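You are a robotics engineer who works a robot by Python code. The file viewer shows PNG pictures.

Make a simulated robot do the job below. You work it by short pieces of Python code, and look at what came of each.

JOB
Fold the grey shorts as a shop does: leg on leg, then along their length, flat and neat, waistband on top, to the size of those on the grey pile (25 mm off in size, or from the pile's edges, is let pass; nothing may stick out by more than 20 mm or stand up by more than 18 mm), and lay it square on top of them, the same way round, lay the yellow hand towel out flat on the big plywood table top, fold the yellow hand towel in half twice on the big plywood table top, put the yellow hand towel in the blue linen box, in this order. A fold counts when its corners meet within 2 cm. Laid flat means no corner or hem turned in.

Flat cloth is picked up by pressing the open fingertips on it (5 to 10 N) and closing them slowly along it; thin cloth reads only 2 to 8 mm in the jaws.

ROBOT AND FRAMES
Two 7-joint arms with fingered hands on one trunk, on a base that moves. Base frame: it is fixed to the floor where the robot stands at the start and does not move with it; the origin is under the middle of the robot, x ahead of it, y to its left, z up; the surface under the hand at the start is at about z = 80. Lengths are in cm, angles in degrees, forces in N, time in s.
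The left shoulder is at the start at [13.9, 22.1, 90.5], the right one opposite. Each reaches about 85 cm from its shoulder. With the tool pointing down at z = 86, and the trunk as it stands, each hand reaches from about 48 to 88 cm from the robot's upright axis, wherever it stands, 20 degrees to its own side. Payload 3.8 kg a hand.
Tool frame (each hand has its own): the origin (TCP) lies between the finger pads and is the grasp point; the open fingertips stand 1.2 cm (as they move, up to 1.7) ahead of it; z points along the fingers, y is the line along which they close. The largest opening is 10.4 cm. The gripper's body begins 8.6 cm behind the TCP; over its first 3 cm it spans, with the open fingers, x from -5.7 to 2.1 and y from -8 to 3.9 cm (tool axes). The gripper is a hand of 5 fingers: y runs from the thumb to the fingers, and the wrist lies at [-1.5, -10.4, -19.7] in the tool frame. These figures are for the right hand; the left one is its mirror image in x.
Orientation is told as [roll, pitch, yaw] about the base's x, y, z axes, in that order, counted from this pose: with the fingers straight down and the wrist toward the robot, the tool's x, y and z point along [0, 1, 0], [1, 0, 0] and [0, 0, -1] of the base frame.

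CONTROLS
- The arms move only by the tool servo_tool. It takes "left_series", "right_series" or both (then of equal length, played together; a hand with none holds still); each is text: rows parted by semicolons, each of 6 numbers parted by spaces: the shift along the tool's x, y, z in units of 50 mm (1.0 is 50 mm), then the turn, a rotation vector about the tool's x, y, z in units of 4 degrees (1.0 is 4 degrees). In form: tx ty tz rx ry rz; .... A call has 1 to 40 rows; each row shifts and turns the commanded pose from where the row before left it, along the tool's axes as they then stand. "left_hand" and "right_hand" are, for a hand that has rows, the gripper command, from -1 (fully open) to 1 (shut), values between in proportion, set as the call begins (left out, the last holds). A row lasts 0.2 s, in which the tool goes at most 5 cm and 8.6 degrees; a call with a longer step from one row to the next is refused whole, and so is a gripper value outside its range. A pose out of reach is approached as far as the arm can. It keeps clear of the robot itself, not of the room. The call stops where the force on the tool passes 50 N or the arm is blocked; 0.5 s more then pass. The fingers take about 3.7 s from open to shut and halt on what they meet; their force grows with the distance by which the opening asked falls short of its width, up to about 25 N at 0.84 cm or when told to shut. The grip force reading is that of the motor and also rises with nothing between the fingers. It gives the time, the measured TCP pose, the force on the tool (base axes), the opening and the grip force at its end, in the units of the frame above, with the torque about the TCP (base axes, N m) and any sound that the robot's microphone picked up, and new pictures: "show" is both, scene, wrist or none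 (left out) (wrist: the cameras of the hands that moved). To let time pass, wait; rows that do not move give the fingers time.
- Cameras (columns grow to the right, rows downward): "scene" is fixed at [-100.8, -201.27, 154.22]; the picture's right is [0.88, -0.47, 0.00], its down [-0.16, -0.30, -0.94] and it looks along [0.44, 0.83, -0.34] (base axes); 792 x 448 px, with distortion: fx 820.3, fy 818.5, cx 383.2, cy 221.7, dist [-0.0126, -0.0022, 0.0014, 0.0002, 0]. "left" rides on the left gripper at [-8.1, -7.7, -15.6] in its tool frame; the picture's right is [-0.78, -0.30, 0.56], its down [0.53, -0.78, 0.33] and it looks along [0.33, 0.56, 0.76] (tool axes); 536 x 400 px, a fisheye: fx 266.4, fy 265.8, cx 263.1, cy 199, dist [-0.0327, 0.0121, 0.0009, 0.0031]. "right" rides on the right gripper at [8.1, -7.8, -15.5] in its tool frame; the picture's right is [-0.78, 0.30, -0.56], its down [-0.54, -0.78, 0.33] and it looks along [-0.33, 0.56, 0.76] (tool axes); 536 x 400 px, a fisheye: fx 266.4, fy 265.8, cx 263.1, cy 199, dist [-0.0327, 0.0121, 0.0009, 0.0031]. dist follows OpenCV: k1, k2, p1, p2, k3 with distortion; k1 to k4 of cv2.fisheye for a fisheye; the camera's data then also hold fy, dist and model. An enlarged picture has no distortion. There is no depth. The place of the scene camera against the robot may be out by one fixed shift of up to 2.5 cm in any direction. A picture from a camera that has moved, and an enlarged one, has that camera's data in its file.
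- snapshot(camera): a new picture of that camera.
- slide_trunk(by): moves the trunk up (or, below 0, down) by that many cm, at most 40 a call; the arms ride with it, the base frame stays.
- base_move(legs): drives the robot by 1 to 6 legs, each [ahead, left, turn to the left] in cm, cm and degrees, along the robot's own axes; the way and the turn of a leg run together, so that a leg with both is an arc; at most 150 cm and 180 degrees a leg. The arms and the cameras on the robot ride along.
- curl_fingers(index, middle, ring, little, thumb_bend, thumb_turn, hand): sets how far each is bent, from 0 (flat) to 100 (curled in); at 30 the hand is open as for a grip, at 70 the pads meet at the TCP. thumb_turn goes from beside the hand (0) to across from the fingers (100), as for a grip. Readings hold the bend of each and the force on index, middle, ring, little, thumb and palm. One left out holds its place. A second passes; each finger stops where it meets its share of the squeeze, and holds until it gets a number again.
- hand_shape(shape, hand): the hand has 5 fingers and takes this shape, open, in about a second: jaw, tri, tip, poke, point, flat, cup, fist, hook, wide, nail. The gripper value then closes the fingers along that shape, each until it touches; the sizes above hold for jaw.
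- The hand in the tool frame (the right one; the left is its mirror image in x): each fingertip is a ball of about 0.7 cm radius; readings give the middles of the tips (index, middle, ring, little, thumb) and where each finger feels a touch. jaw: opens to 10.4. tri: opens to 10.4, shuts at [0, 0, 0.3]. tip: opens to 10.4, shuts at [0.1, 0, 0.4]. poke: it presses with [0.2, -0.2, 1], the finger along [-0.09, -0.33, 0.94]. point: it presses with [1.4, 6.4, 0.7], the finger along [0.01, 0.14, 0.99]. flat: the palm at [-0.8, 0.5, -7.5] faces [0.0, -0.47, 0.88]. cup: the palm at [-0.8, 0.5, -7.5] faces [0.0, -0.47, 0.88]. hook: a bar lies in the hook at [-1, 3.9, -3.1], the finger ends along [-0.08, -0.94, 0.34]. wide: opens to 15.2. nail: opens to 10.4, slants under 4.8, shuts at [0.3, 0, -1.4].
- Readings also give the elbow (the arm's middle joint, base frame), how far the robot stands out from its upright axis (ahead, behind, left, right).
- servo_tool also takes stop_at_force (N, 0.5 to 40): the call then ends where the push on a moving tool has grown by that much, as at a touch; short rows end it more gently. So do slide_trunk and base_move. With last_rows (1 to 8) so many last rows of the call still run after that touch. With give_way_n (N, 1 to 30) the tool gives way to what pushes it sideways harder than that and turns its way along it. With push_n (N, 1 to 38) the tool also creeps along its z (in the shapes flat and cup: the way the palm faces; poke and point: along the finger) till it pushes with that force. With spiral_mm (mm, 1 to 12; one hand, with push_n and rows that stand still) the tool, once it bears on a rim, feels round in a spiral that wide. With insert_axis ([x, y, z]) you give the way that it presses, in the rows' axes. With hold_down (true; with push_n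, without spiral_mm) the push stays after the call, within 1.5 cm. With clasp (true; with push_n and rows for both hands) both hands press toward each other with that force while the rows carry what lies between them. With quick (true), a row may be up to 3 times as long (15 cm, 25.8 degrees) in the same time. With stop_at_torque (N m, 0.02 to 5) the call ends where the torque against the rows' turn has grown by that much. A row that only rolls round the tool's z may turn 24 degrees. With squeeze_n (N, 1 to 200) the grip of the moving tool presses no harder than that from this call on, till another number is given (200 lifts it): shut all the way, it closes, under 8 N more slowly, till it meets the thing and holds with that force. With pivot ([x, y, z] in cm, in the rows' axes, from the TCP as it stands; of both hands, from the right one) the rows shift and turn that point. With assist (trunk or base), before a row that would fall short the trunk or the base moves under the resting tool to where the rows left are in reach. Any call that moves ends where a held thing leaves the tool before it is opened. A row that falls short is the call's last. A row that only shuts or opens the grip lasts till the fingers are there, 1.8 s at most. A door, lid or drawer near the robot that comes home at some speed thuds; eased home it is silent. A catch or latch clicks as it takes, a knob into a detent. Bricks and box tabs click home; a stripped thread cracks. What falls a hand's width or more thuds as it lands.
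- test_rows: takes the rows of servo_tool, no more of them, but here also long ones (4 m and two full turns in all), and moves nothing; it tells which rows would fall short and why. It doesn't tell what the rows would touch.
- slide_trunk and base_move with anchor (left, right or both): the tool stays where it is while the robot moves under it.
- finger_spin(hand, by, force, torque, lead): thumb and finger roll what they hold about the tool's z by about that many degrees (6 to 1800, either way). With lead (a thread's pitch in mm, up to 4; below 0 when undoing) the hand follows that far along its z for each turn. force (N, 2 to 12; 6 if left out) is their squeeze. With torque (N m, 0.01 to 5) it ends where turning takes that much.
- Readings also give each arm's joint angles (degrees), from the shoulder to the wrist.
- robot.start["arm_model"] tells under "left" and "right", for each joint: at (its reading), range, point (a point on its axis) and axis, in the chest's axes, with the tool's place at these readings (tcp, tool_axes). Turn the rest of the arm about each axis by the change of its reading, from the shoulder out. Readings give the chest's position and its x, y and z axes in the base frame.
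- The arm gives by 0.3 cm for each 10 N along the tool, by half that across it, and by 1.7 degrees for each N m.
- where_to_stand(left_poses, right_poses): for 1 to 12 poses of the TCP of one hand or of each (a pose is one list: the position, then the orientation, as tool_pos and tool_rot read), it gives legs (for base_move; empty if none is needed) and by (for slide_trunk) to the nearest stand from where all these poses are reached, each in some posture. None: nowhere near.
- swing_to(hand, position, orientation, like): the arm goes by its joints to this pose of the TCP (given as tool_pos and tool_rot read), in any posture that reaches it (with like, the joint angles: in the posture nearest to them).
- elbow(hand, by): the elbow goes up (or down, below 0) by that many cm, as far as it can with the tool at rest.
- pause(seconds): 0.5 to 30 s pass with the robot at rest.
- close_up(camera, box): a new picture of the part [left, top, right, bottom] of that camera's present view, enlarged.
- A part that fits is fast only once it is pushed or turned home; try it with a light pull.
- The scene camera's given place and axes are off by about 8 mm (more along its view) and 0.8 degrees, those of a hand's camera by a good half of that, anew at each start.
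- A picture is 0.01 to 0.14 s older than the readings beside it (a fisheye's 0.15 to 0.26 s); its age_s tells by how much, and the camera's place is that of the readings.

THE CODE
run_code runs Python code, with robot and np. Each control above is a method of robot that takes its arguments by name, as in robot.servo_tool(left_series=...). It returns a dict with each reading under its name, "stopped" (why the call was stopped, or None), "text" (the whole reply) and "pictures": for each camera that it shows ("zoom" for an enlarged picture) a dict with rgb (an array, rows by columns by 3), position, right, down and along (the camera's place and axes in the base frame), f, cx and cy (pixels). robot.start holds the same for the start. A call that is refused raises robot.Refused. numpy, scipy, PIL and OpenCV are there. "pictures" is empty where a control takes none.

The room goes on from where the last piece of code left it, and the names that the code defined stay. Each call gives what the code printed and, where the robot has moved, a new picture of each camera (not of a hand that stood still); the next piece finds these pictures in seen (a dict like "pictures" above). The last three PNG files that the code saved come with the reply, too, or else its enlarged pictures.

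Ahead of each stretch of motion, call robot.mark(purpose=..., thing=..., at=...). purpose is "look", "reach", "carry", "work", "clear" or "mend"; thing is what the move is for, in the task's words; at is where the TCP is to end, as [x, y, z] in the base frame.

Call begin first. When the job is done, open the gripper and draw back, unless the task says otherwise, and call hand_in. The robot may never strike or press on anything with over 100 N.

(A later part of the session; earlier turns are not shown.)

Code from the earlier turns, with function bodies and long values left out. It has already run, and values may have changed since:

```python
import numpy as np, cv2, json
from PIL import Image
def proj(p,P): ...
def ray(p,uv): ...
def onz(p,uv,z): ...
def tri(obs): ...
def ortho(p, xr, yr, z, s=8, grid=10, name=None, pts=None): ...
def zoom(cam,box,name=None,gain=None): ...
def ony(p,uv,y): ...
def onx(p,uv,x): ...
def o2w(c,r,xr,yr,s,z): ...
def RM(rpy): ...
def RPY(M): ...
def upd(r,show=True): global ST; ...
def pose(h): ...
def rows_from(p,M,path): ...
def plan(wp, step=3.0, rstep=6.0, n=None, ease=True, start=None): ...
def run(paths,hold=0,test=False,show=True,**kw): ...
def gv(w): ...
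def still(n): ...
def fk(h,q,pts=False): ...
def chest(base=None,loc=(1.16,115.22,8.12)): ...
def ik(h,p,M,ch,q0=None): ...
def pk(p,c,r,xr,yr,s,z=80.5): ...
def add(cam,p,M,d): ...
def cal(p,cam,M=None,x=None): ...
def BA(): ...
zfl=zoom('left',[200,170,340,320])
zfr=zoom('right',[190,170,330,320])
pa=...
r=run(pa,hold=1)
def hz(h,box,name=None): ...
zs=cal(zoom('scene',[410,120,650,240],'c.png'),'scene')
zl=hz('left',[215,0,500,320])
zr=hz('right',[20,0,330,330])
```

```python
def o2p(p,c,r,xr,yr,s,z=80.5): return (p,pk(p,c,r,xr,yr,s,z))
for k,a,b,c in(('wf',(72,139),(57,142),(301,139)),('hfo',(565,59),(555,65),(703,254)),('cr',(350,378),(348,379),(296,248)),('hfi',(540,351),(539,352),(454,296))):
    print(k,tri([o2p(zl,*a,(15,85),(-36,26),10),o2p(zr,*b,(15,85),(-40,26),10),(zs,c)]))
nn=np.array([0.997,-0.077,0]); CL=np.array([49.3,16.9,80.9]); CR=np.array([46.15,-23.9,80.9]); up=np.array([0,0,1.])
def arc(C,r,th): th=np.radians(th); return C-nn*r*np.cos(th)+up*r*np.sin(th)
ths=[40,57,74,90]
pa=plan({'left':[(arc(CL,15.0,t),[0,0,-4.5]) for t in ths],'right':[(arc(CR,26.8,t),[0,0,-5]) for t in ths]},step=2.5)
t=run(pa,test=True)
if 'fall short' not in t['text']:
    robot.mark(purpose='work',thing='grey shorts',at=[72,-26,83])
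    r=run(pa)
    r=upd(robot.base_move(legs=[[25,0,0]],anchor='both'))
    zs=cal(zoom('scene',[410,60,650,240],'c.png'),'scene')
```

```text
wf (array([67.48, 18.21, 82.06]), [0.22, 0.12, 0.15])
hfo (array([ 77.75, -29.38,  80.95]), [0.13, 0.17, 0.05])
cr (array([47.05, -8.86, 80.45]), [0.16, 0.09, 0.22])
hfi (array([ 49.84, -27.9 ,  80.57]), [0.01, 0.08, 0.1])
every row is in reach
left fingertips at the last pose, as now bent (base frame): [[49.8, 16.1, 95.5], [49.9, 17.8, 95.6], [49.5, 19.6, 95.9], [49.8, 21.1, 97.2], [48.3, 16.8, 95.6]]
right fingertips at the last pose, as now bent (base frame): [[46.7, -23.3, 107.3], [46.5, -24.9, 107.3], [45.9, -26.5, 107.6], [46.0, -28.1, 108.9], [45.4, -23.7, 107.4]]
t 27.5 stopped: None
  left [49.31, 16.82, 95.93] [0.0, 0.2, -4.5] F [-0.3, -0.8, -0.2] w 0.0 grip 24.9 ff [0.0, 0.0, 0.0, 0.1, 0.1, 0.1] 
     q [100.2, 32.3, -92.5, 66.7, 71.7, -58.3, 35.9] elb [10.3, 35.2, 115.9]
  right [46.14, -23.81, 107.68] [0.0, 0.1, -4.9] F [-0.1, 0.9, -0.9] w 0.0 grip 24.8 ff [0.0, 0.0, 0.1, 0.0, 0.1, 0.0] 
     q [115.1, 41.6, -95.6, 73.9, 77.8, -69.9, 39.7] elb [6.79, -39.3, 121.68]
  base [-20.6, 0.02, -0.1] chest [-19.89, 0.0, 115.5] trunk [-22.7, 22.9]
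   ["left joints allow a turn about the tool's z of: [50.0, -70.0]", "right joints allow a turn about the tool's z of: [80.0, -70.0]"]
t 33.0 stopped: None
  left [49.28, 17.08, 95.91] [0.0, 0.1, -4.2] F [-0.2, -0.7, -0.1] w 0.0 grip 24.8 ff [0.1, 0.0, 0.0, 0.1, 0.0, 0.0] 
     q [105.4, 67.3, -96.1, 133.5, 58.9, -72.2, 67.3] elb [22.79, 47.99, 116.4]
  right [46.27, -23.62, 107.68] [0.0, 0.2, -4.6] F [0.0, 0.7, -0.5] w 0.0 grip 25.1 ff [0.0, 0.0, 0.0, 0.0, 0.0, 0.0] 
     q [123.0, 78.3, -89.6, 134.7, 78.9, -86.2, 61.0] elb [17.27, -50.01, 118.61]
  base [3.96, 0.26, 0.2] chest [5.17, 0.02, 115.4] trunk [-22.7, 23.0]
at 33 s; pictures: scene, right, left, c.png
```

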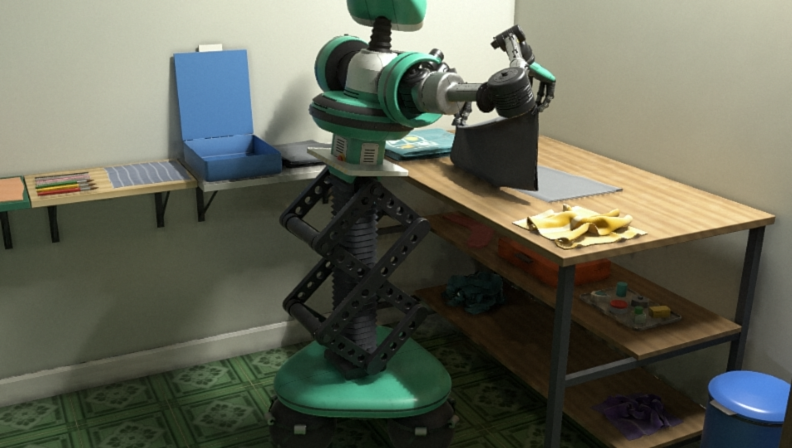

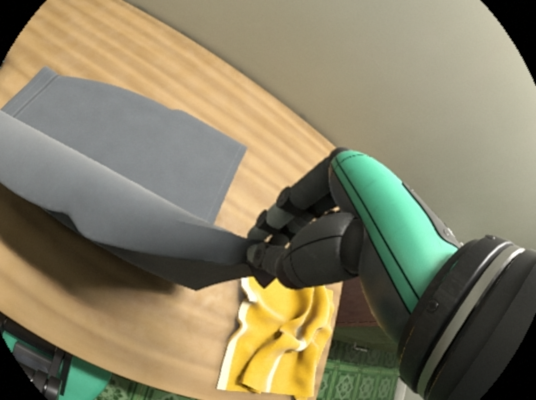

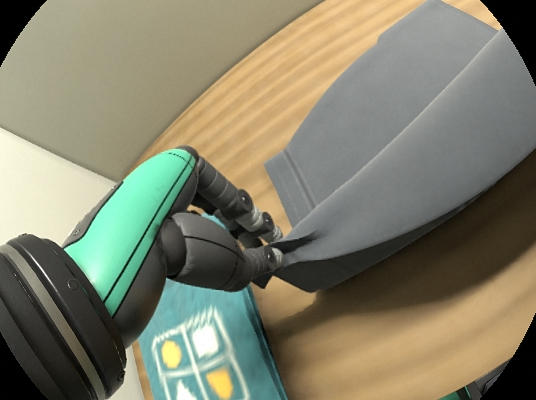

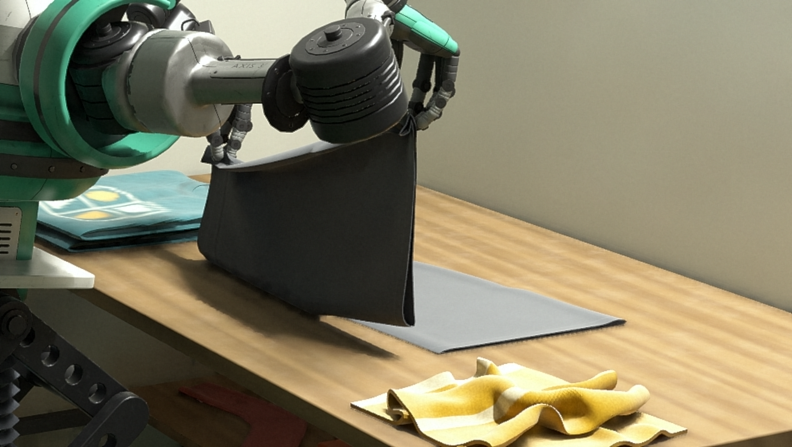

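```python
print(onz(zs,(625,322),80.95),onz(zs,(438,352),80.55))
wp={'left':[(arc(CL,15.0,110),[0,8,-4.5]),(arc(CL,14.8,130),[0,16,-4.5]),(arc(CL,14.7,148),[0,23,-4.5]),(CL+14.0*nn+up*3.6,[0,28,-4.5])],
    'right':[(arc(CR,26.8,110),[0,8,-5]),(arc(CR,26.4,130),[0,15,-5]),(arc(CR,26.2,150),[0,18,-5]),(CR+25.7*nn+up*4.5,[0,18,-5])]}
pa=plan(wp,step=2.3)
t=run(pa,test=True)
if 'fall short' not in t['text']:
    r=run(pa,hold=1)
    zs=cal(zoom('scene',[440,110,650,230],'c.png'),'scene')
    zl=hz('left',[200,60,420,320],'a.png'); zr=hz('right',[110,60,340,330],'b.png')
```

```text
[ 77.36 -29.64  80.95] [ 50.07 -27.48  80.55]
every row is in reach
left fingertips at the last pose, as now bent (base frame): [[63.5, 15.1, 83.8], [63.7, 16.8, 83.9], [63.4, 18.6, 84.5], [64.3, 20.0, 85.5], [62.2, 15.8, 84.7]]
right fingertips at the last pose, as now bent (base frame): [[72.2, -25.4, 84.8], [72.0, -27.0, 84.9], [71.5, -28.6, 85.3], [72.0, -30.2, 86.5], [71.0, -25.8, 85.4]]
t 38.4 stopped: None
  left [63.31, 15.75, 84.53] [-0.2, 28.0, -4.5] F [0.7, -0.8, 0.2] w 0.0 grip 25.1 ff [0.1, 0.0, 0.0, 0.1, 0.0, 0.0] 
     q [93.0, 29.7, -95.7, 66.1, 84.5, -73.0, 33.2] elb [35.61, 34.2, 112.19]
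  right [71.75, -25.88, 85.45] [0.0, 18.0, -5.1] F [-0.1, 0.9, 0.0] w 0.0 grip 25.3 ff [0.0, 0.0, 0.1, 0.1, 0.0, 0.0] 
     q [93.1, 29.6, -95.4, 46.7, 84.3, -64.0, 24.7] elb [35.9, -33.79, 112.32]
  base [3.95, 0.26, 0.2] chest [5.15, 0.01, 115.37] trunk [-22.7, 23.0]
   ["left joints allow a turn about the tool's z of: [60.0, -70.0]", "right joints allow a turn about the tool's z of: [40.0, -30.0]"]
at 38 s; pictures: scene, right, left, c.png, a.png, b.png
```

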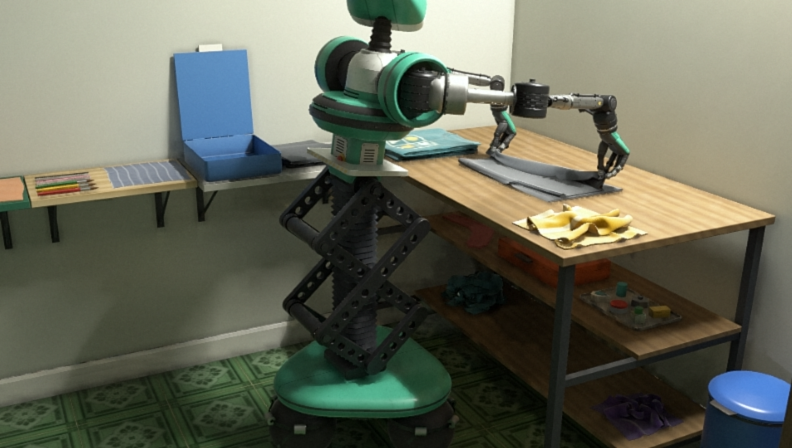

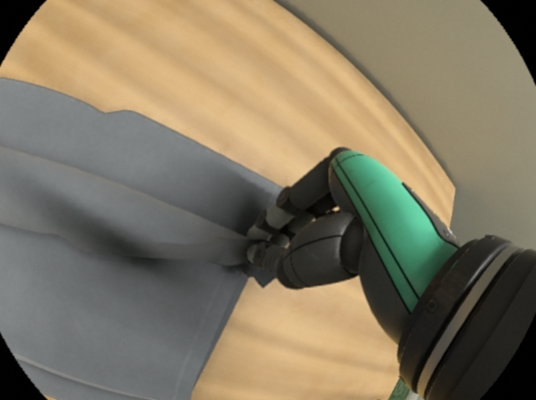

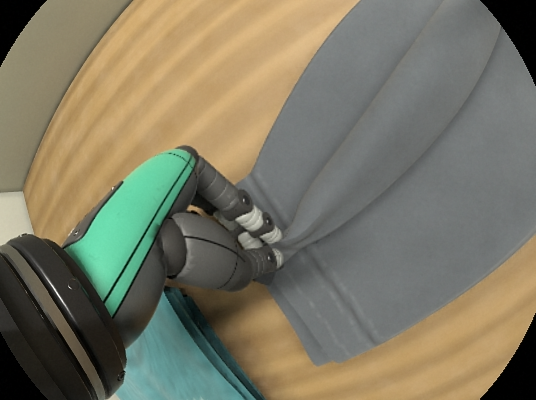

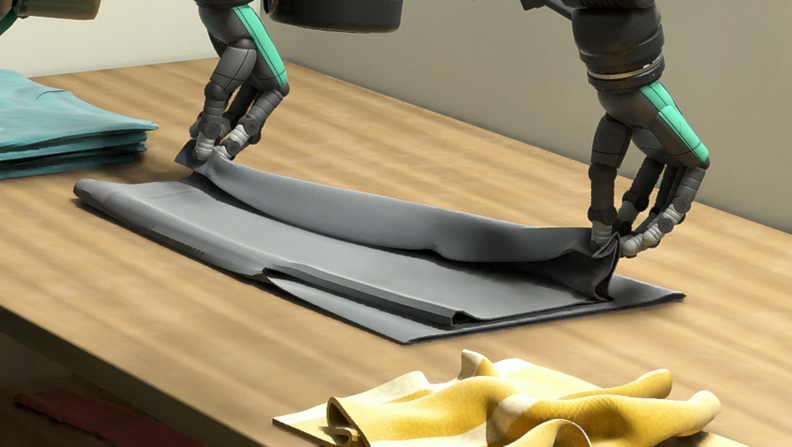

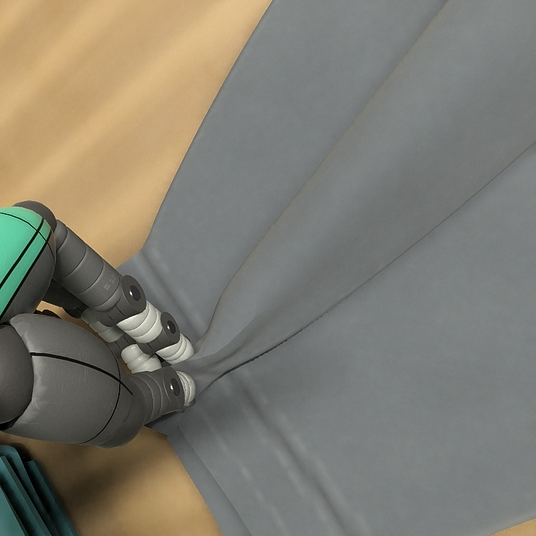

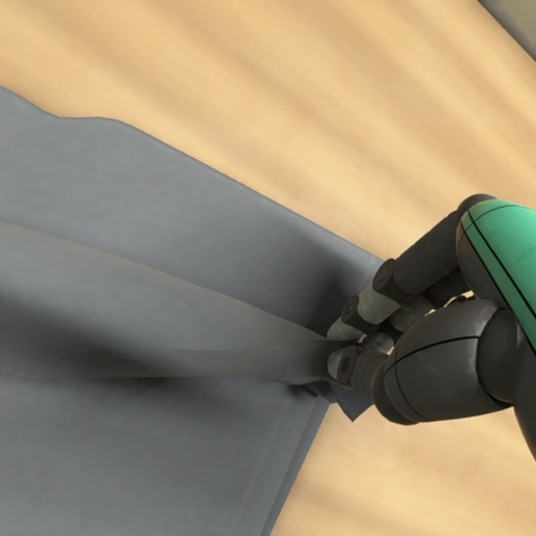

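```python
zs2=cal(zoom('scene',[500,160,630,210],'c.png'),'scene')
zr2=hz('right',[0,150,260,400],'b.png')
ortho(zr2,(40,85),(-36,10),81,16,name='a.png',grid=5)
print(onz(zs,(455,318),81),onz(zs,(405,343),80.5),onz(zs,(686,295),80.9),onz(zs,(608,300),81),onz(zs,(268,272),81))
```

```text
[ 56.75 -25.64  81.  ] [ 50.06 -27.67  80.5 ] [ 77.98 -29.25  80.9 ] [ 71.06 -27.59  81.  ] [51.23 -8.56 81.  ]
at 38 s; pictures: c.png, b.png, a.png
```

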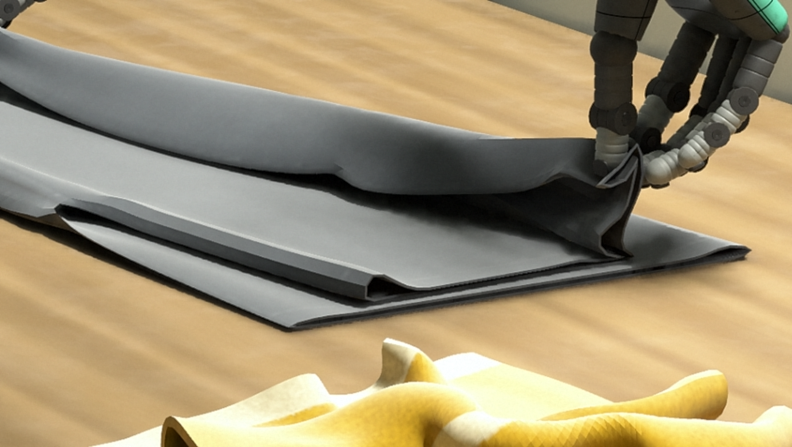

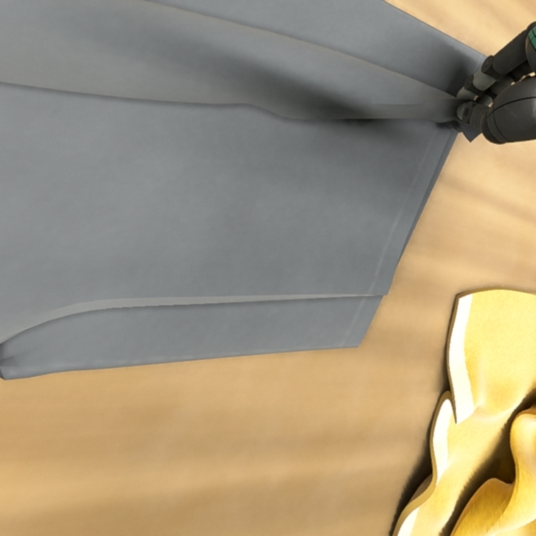

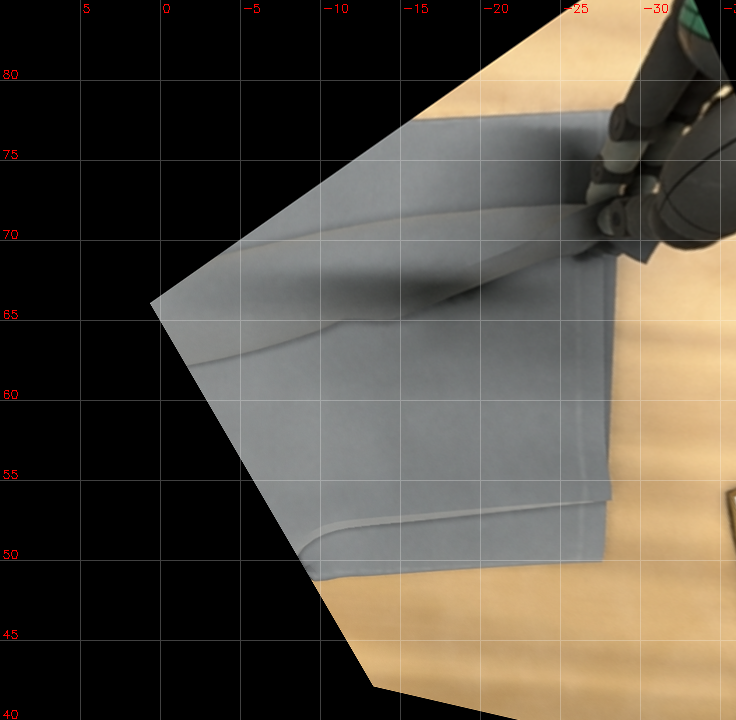

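```python
zl2=hz('left',[230,0,536,390])
ortho(zl2,(40,85),(-25,28),81.3,14,name='a.png',grid=5)
zs3=cal(zoom('scene',[450,135,560,195],'b.png'),'scene')
```

```text
at 38 s; pictures: a.png, b.png
```

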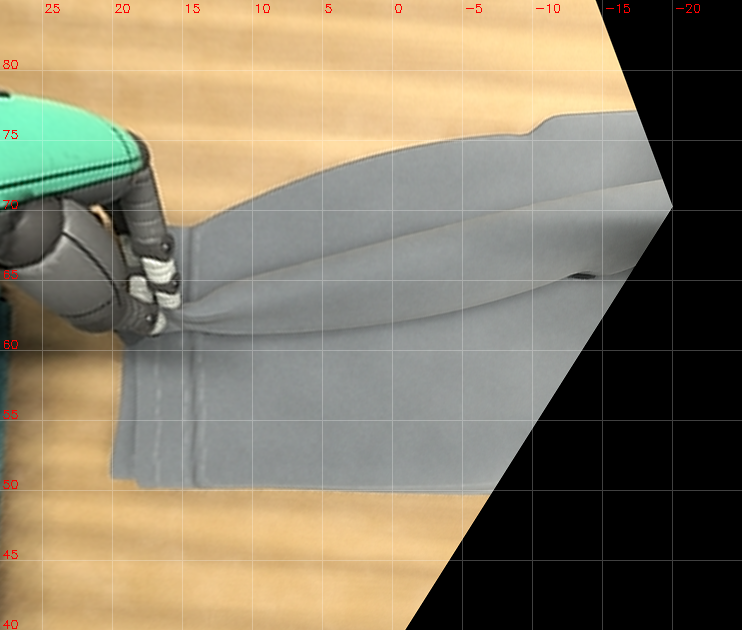

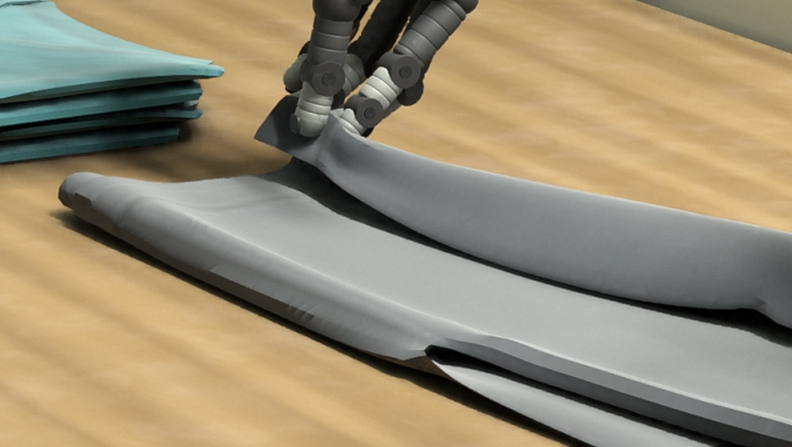

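```python
robot.mark(purpose='mend',thing='grey shorts',at=[72,-26,83])
def xz(C,x,z): return C+nn*x+up*z
wp={'left':[(xz(CL,8,10),[0,16,-4.5]),(xz(CL,2.5,14.3),[0,8,-4.5]),(xz(CL,-0.8,15.0),[0,4,-4.5])],
    'right':[(xz(CR,14.5,17.5),[0,12,-5]),(xz(CR,4.5,26.3),[0,6,-5]),(xz(CR,-0.8,27.0),[0,4,-5])]}
pa=plan(wp,step=2.6)
wp2={'left':[(xz(CL,2.8,13.3),[0,4,-4.5]),(xz(CL,8.3,8.3),[0,4,-4.5]),(xz(CL,13.6,2.6),[0,2,-4.5])],
    'right':[(xz(CR,4.2,24.0),[0,4,-5]),(xz(CR,15,14.0),[0,4,-5]),(xz(CR,25.7,2.6),[0,2,-5])]}
pb=plan(wp2,step=2.2,start={h:pa[h][-1] for h in pa})
pc={h:pa[h]+pb[h] for h in pa}; print(len(pc['left']))
t=run(pc,test=True)
if 'fall short' not in t['text']:
    r=run(pc)
    zs=cal(zoom('scene',[450,125,640,215],'c.png'),'scene')
    zl2=hz('left',[215,0,536,390]); ortho(zl2,(40,85),(-25,28),81.3,14,name='a.png',grid=5)
    zr2=hz('right',[0,60,300,400]); ortho(zr2,(40,85),(-38,15),81.1,14,name='b.png',grid=5)
```

```text
37
every row is in reach
left fingertips at the last pose, as now bent (base frame): [[63.2, 15.2, 83.0], [63.4, 16.9, 83.1], [63.0, 18.7, 83.6], [63.4, 20.2, 84.8], [61.7, 15.9, 83.2]]
right fingertips at the last pose, as now bent (base frame): [[72.4, -25.5, 82.9], [72.2, -27.1, 83.0], [71.6, -28.6, 83.3], [71.7, -30.2, 84.6], [71.1, -25.9, 83.2]]
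t 46.2 stopped: None
  left [62.8, 15.89, 83.52] [0.1, 2.2, -4.6] F [-0.2, -1.6, 0.2] w 0.0 grip 25.4 ff [0.1, 0.1, 0.0, 0.1, 0.1, 0.0] 
     q [93.6, 45.6, -102.3, 96.4, 53.9, -54.0, 60.9] elb [31.3, 41.09, 112.41]
  right [71.83, -25.9, 83.43] [0.0, 2.1, -4.9] F [-0.9, 1.7, -0.1] w 0.0 grip 25.0 ff [0.0, 0.0, 0.0, 0.0, 0.1, 0.0] 
     q [93.0, 41.7, -101.7, 70.2, 66.0, -47.5, 46.7] elb [32.8, -39.2, 112.2]
  base [3.95, 0.26, 0.2] chest [5.17, 0.03, 115.34] trunk [-22.7, 23.0]
   ["left joints allow a turn about the tool's z of: [110.0, -120.0]", "right joints allow a turn about the tool's z of: [70.0, -60.0]"]
at 46 s; pictures: scene, right, left, c.png, a.png, b.png
```

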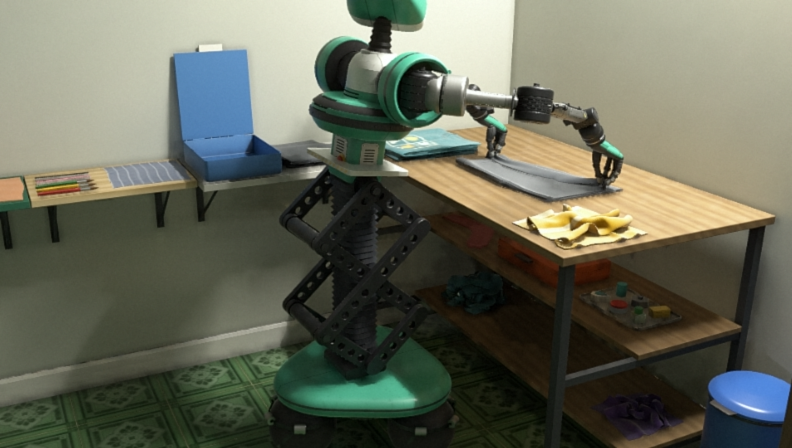

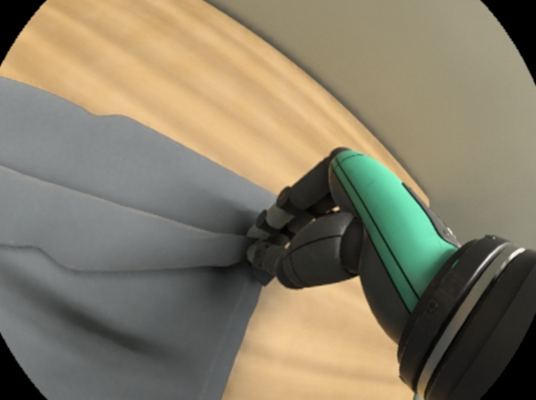

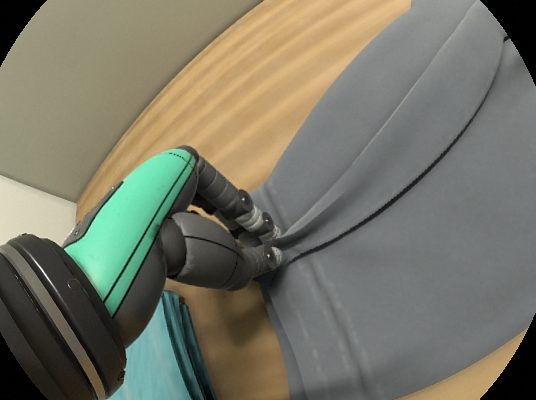

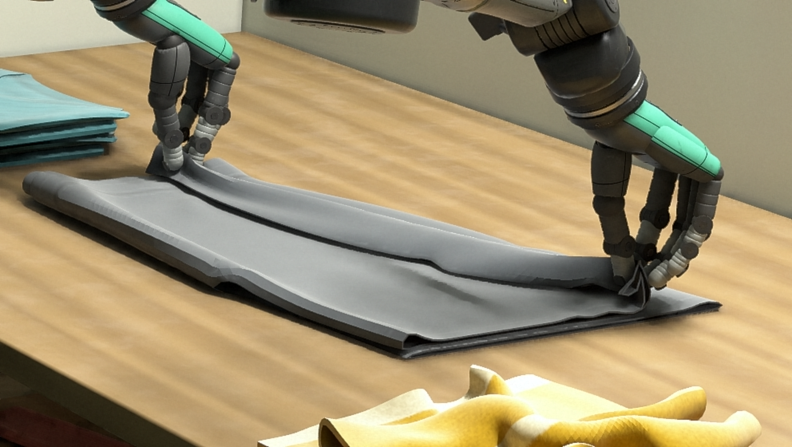

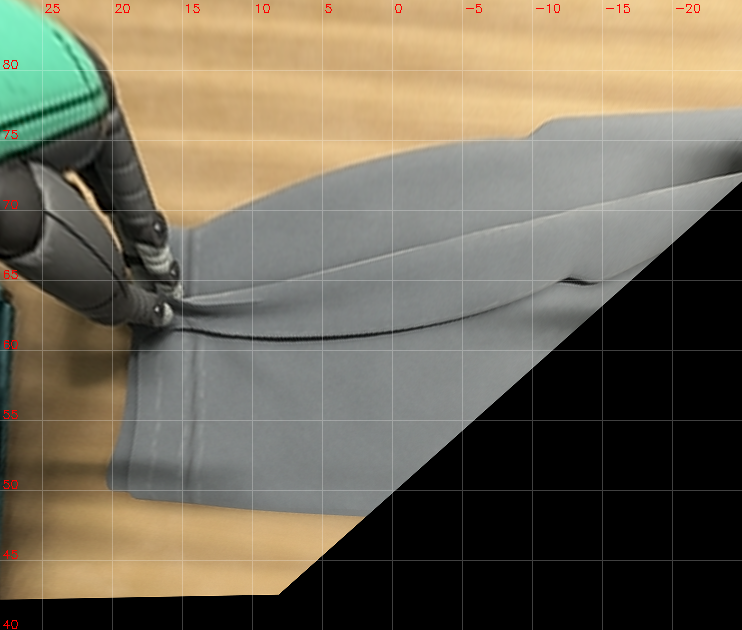

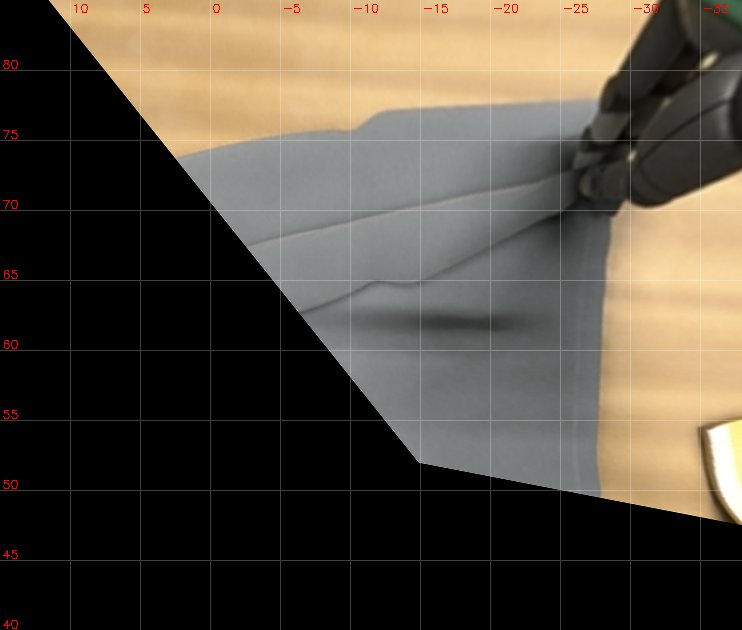

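```python
robot.mark(purpose='work',thing='grey shorts',at=[72.6,-26,82.9])
pa=plan({'left':[([63.5,15.9,83.0],[0,0,-4.5])],'right':[([72.5,-25.8,82.9],[0,0,-5])]},n=3,ease=False)
r=run(pa,hold=5,left_hand=gv(4.0),right_hand=gv(4.0))
def look3(xr=(40,85),z=81.2):
    global zs,zl2,zr2
    zs=cal(zoom('scene',[450,125,640,215],'c.png'),'scene')
    zl2=hz('left',[200,0,500,390],'a.png'); zr2=hz('right',[30,60,330,400],'b.png')
look3()
```

```text
t 47.9 stopped: None
  left [63.5, 15.89, 83.01] [0.1, -0.2, -4.6] F [-0.2, 0.3, 0.2] w 4.02 grip 0.1 ff [0.0, 0.0, 0.0, 0.0, 0.0, 0.0] 
     q [92.4, 45.6, -102.4, 96.2, 50.0, -52.3, 63.1] elb [31.3, 41.11, 112.01]
  right [72.49, -25.88, 82.89] [-0.2, 0.0, -4.8] F [-0.2, 0.2, -0.2] w 3.93 grip 0.0 ff [0.1, 0.0, 0.1, 0.1, 0.0, 0.0] 
     q [92.2, 41.3, -101.9, 69.6, 63.1, -45.3, 48.7] elb [32.92, -39.11, 111.8]
  base [3.95, 0.26, 0.2] chest [5.16, 0.03, 115.34] trunk [-22.7, 23.0]
   ["left joints allow a turn about the tool's z of: [110.0, -120.0]", "right joints allow a turn about the tool's z of: [70.0, -60.0]"]
at 48 s; pictures: scene, right, left, c.png, a.png, b.png
```

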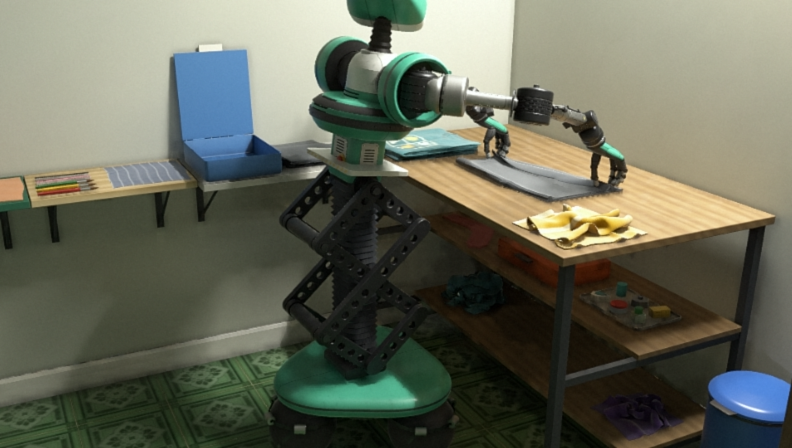

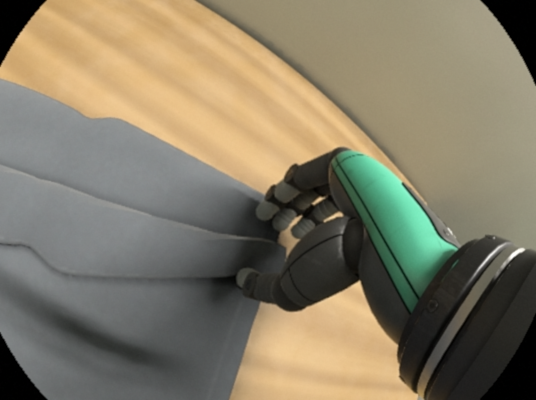

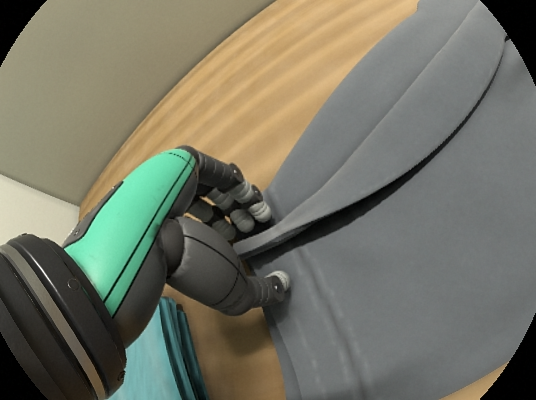

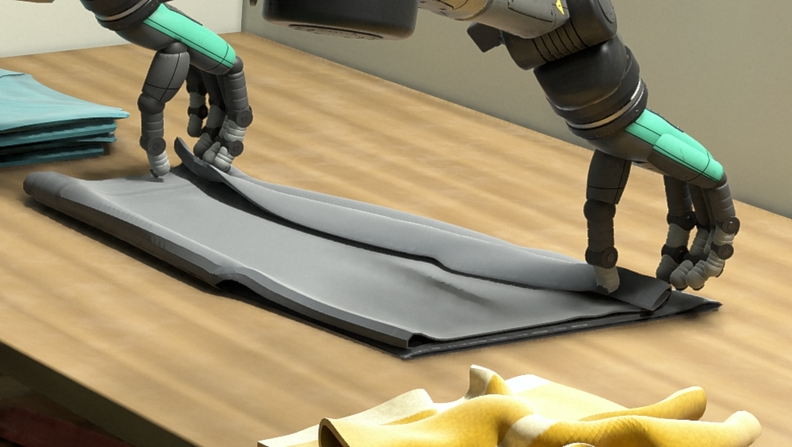

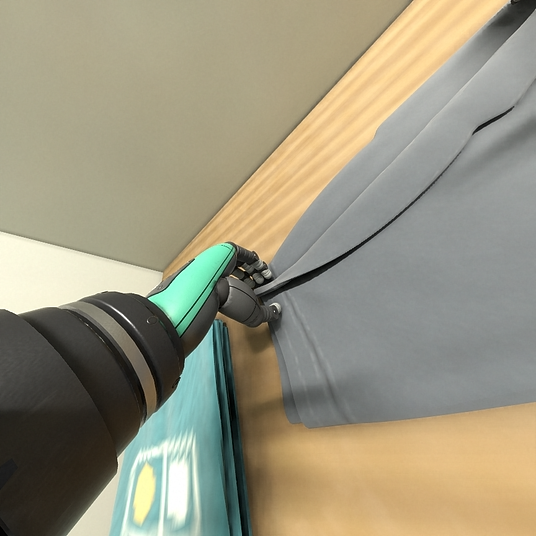

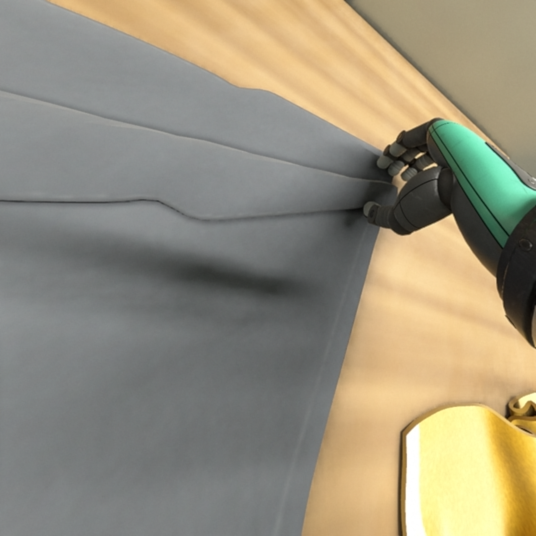

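```python
def tcp_for(tip,rpy,loc): return np.array(tip,float)-RM(rpy)@np.array(loc,float)
th=[0,-4.25,0.27]
robot.mark(purpose='work',thing='grey shorts',at=[76,-6,86])
Lw=[([62.0,14.5,82.4],[0,-10,-4.5]),([65.5,11,82.4],[0,-18,-4.5]),([68.5,4,82.35],[0,-20,-4.5]),([71.0,-3,82.35],[0,-20,-4.5]),([74.5,-6,83.6],[0,-20,-4.5])]
Rw=[([69.0,-25.3,81.95],[0,-10,-5]),([72.5,-25.3,81.95],[0,-18,-5]),([75.5,-25.8,82.1],[0,-22,-5]),([77.0,-28,84.0],[0,-22,-5]),([76.5,-31,87],[0,-22,-5])]
pa=plan({'left':[(tcp_for(a,b,th),b) for a,b in Lw],'right':[(tcp_for(a,b,th),b) for a,b in Rw]},step=1.3,rstep=2.5)
print(len(pa['left']))
t=run(pa,test=True)
if 'fall short' not in t['text']:
    r=run(pa,hold=1,left_hand=gv(7),right_hand=gv(7))
    look3()
```

```text
28
every row is in reach
left fingertips at the last pose, as now bent (base frame): [[81.0, -7.0, 85.9], [81.2, -5.4, 85.9], [81.3, -3.7, 86.2], [81.1, -2.1, 87.6], [75.9, -6.0, 84.1]]
right fingertips at the last pose, as now bent (base frame): [[83.0, -31.0, 89.5], [82.9, -32.7, 89.5], [82.7, -34.3, 89.9], [82.2, -35.7, 91.0], [77.9, -31.1, 87.5]]
t 54.1 stopped: None
  left [78.38, -6.21, 85.32] [0.1, -19.9, -4.4] F [-0.2, 0.3, 0.0] w 6.96 grip 0.2 ff [0.0, 0.1, 0.1, 0.1, 0.1, 0.0] 
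     q [83.3, -5.4, -91.7, 37.4, 28.4, -41.9, 68.6] elb [36.81, 16.61, 107.49]
  right [80.26, -31.37, 88.89] [0.0, -22.1, -5.2] F [0.1, 0.1, -0.3] w 7.05 grip 0.1 ff [0.1, 0.0, 0.1, 0.0, 0.0, 0.0] 
     q [93.0, 42.7, -102.9, 63.3, 40.9, -27.8, 63.7] elb [32.51, -39.69, 112.2]
  base [3.95, 0.26, 0.2] chest [5.14, 0.03, 115.39] trunk [-22.7, 23.0]
   ["left joints allow a turn about the tool's z of: [20.0, -20.0]", "right joints allow a turn about the tool's z of: [80.0, -10.0]"]
at 54 s; pictures: scene, right, left, c.png, a.png, b.png
```

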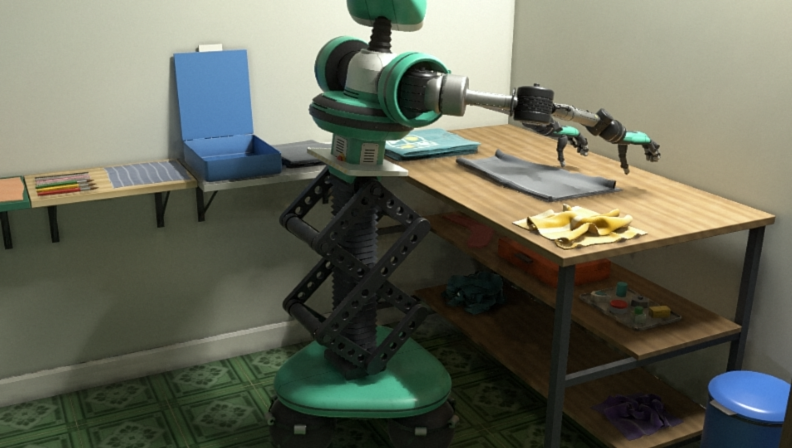

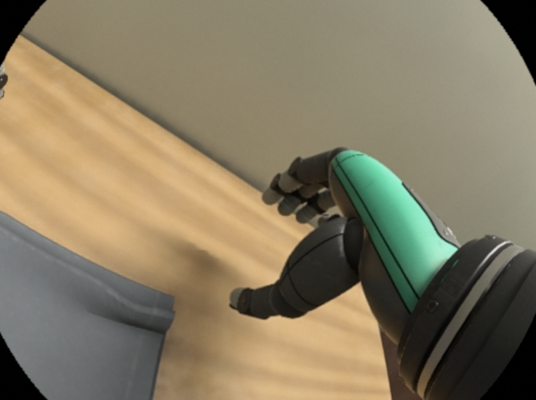

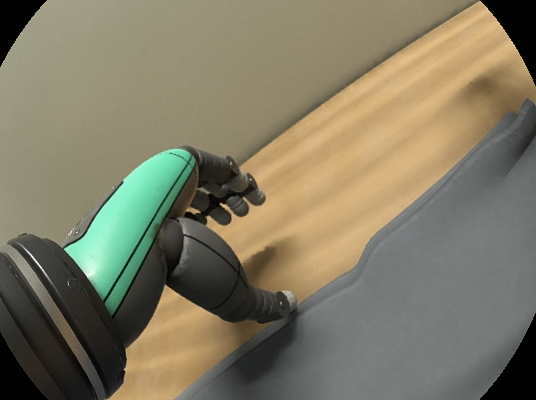

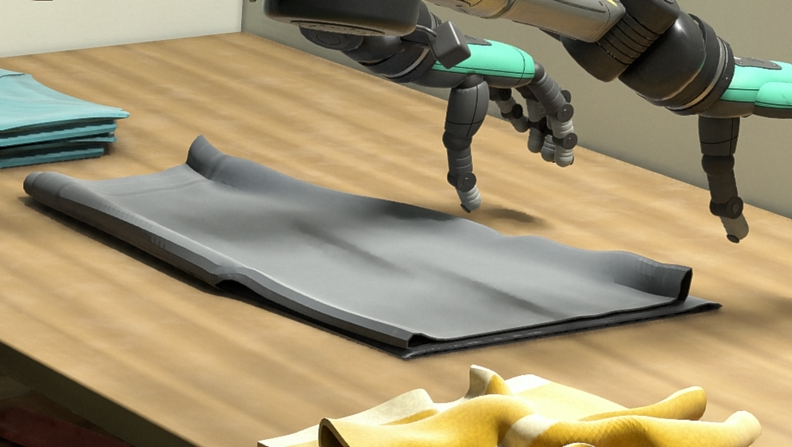

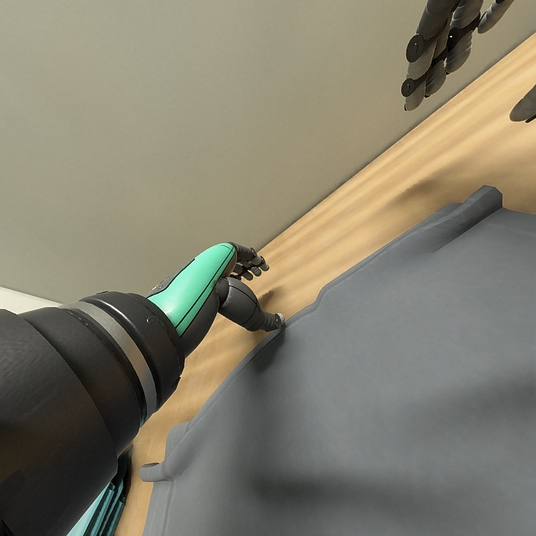

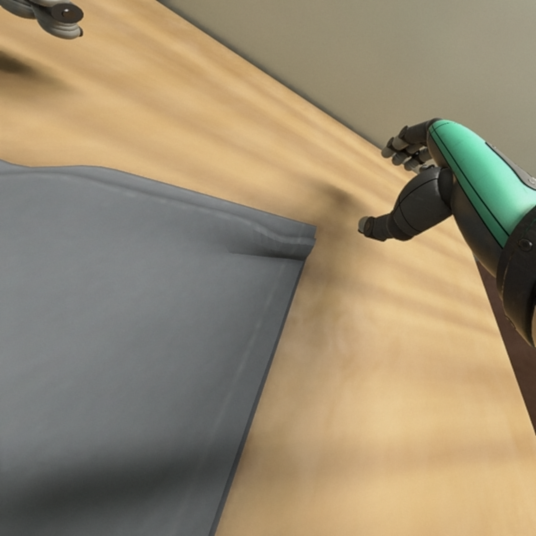

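```python
za=cal(zoom('scene',[470,140,530,175],'a.png'),'scene')
zb2=cal(zoom('scene',[575,170,635,205],'b.png'),'scene')
zc=hz('left',[60,330,260,400],'c.png')
print(tri([(zs,(199,134)),(zl2,(141,467))]), tri([(zs,(691,268)),(zl2,(493,186)),(zr2,(315,240))]))
print(tri([(zs,(721,305)),(zr2,(314,225))]))
```

```text
(array([65.94, 18.25, 83.96]), [0.19, 0.19]) (array([ 75.15, -28.4 ,  83.78]), [0.18, 0.26, 0.33])
(array([ 78.29, -28.71,  80.53]), [0.16, 0.16])
at 54 s; pictures: a.png, b.png, c.png
```

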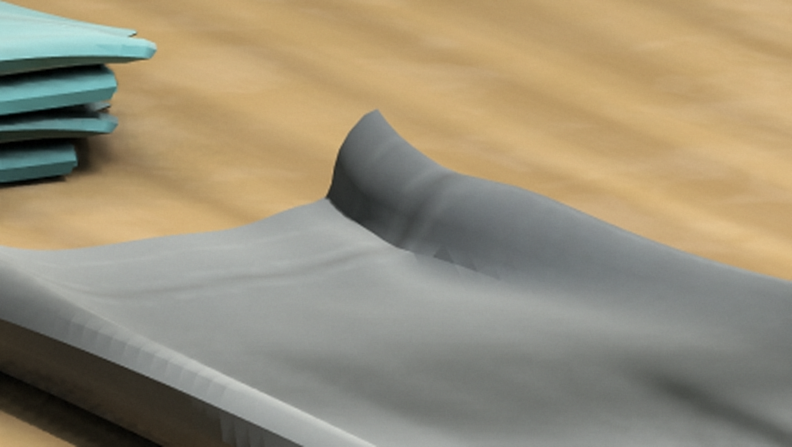

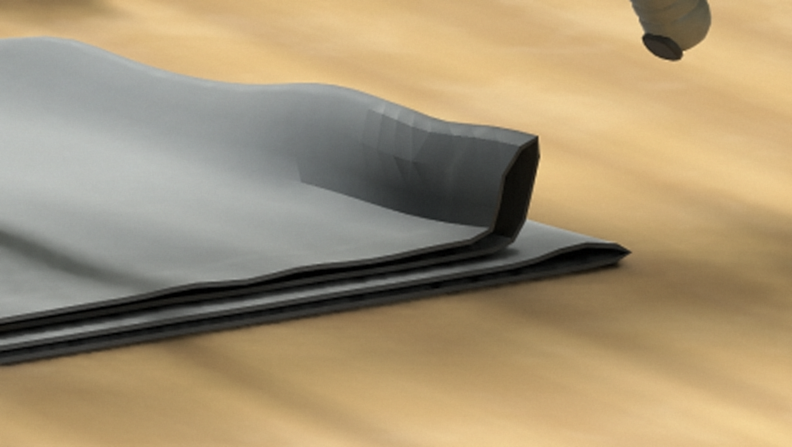

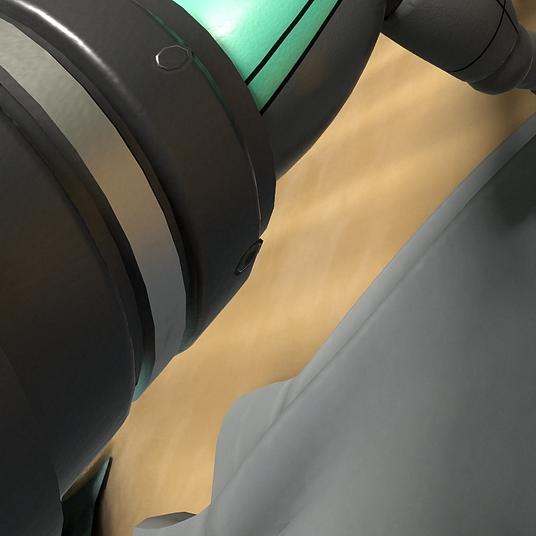

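```python
fi=[0,3.25,0.4]
robot.mark(purpose='work',thing='grey shorts',at=[73,-25,82])
Lw=[([70,4,88],[0,-4,-4.5]),([63.5,14.8,86.5],[0,8,-4.5]),([64.2,15.4,84.2],[0,8,-4.5]),([66.8,15.3,82.6],[0,8,-4.5])]
Rw=[([77,-28,89],[0,-6,-5]),([73,-25.3,86.3],[0,8,-5]),([73.5,-25.1,83.9],[0,8,-5]),([76.1,-25.3,82.2],[0,8,-5])]
pa=plan({'left':[(tcp_for(a,b,fi),b) for a,b in Lw],'right':[(tcp_for(a,b,fi),b) for a,b in Rw]},step=2.0,rstep=4)
print(len(pa['left']))
t=run(pa,test=True)
if 'fall short' not in t['text']:
    r=run(pa,left_hand=gv(5),right_hand=gv(5))
    r=upd(robot.servo_tool(left_series=still(4),right_series=still(4),push_n=4))
    zs=cal(zoom('scene',[450,125,640,215],'a.png'),'scene')
    pa=plan({h:[(pose(h)[0]+[0,0,5],pose(h)[1])] for h in('left','right')},step=2)
    r=run(pa)
    zs=cal(zoom('scene',[450,125,640,215],'b.png'),'scene')
```

```text
21
every row is in reach
left fingertips at the last pose, as now bent (base frame): [[67.7, 14.6, 82.4], [67.9, 16.3, 82.4], [68.0, 18.0, 82.7], [68.4, 19.4, 84.1], [59.4, 15.9, 83.7]]
right fingertips at the last pose, as now bent (base frame): [[77.2, -24.7, 82.0], [77.0, -26.4, 82.0], [77.0, -28.0, 82.4], [76.9, -29.5, 83.6], [68.8, -24.6, 83.3]]
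t 58.7 stopped: None
  left [63.67, 15.51, 83.36] [0.0, 8.0, -4.5] F [-0.2, 0.0, 0.3] w 4.98 grip 0.0 ff [0.0, 0.1, 0.1, 0.0, 0.1, 0.0] 
     q [84.6, 41.7, -88.8, 88.7, 58.1, -61.8, 49.8] elb [32.1, 39.49, 109.39]
  right [72.98, -24.96, 83.04] [0.1, 8.1, -4.9] F [0.2, 0.1, -0.2] w 4.95 grip 0.1 ff [0.1, 0.0, 0.0, 0.1, 0.0, 0.0] 
     q [94.0, 33.7, -103.7, 57.3, 78.6, -50.1, 36.7] elb [34.99, -35.81, 112.43]
  base [3.95, 0.26, 0.2] chest [5.14, 0.02, 115.39] trunk [-22.7, 23.0]
   ["left joints allow a turn about the tool's z of: [90.0, -100.0]", "right joints allow a turn about the tool's z of: [60.0, -40.0]"]
t 59.9 stopped: None
  left [63.63, 15.51, 82.76] [0.0, 7.8, -4.4] F [0.3, 0.3, 1.5] w 4.98 grip 0.0 ff [0.1, 0.1, 0.0, 0.0, 0.0, 0.0] 
     q [83.9, 41.7, -88.9, 88.6, 57.3, -61.2, 50.3] elb [32.02, 39.4, 109.11]
  right [72.93, -24.97, 82.34] [0.1, 8.0, -4.9] F [0.0, 0.2, 0.3] w 4.95 grip 0.2 ff [0.0, 0.0, 0.0, 0.0, 0.1, 0.0] 
     q [93.3, 33.5, -103.7, 57.0, 78.2, -49.4, 36.9] elb [35.0, -35.69, 111.99]
  base [3.95, 0.26, 0.2] chest [5.14, 0.03, 115.39] trunk [-22.7, 23.0]
   ["left joints allow a turn about the tool's z of: [90.0, -110.0]", "right joints allow a turn about the tool's z of: [60.0, -40.0]"]
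t 61.3 stopped: None
  left [63.59, 15.51, 87.74] [0.0, 7.9, -4.5] F [-0.1, -0.2, 0.0] w 4.98 grip 0.0 ff [0.0, 0.1, 0.0, 0.0, 0.1, 0.0] 
     q [87.5, 42.9, -85.9, 91.2, 60.8, -66.7, 48.5] elb [32.02, 39.99, 110.81]
  right [72.89, -24.94, 87.33] [0.1, 8.0, -5.0] F [-0.1, 0.0, -0.3] w 4.95 grip 0.0 ff [0.0, 0.0, 0.0, 0.1, 0.0, 0.1] 
     q [97.5, 35.8, -101.5, 60.8, 78.4, -55.0, 36.6] elb [34.62, -36.68, 113.99]
  base [3.95, 0.26, 0.2] chest [5.16, 0.03, 115.39] trunk [-22.7, 23.0]
   ["left joints allow a turn about the tool's z of: [100.0, -110.0]", "right joints allow a turn about the tool's z of: [60.0, -50.0]"]
at 61 s; pictures: scene, right, left, a.png, b.png
```

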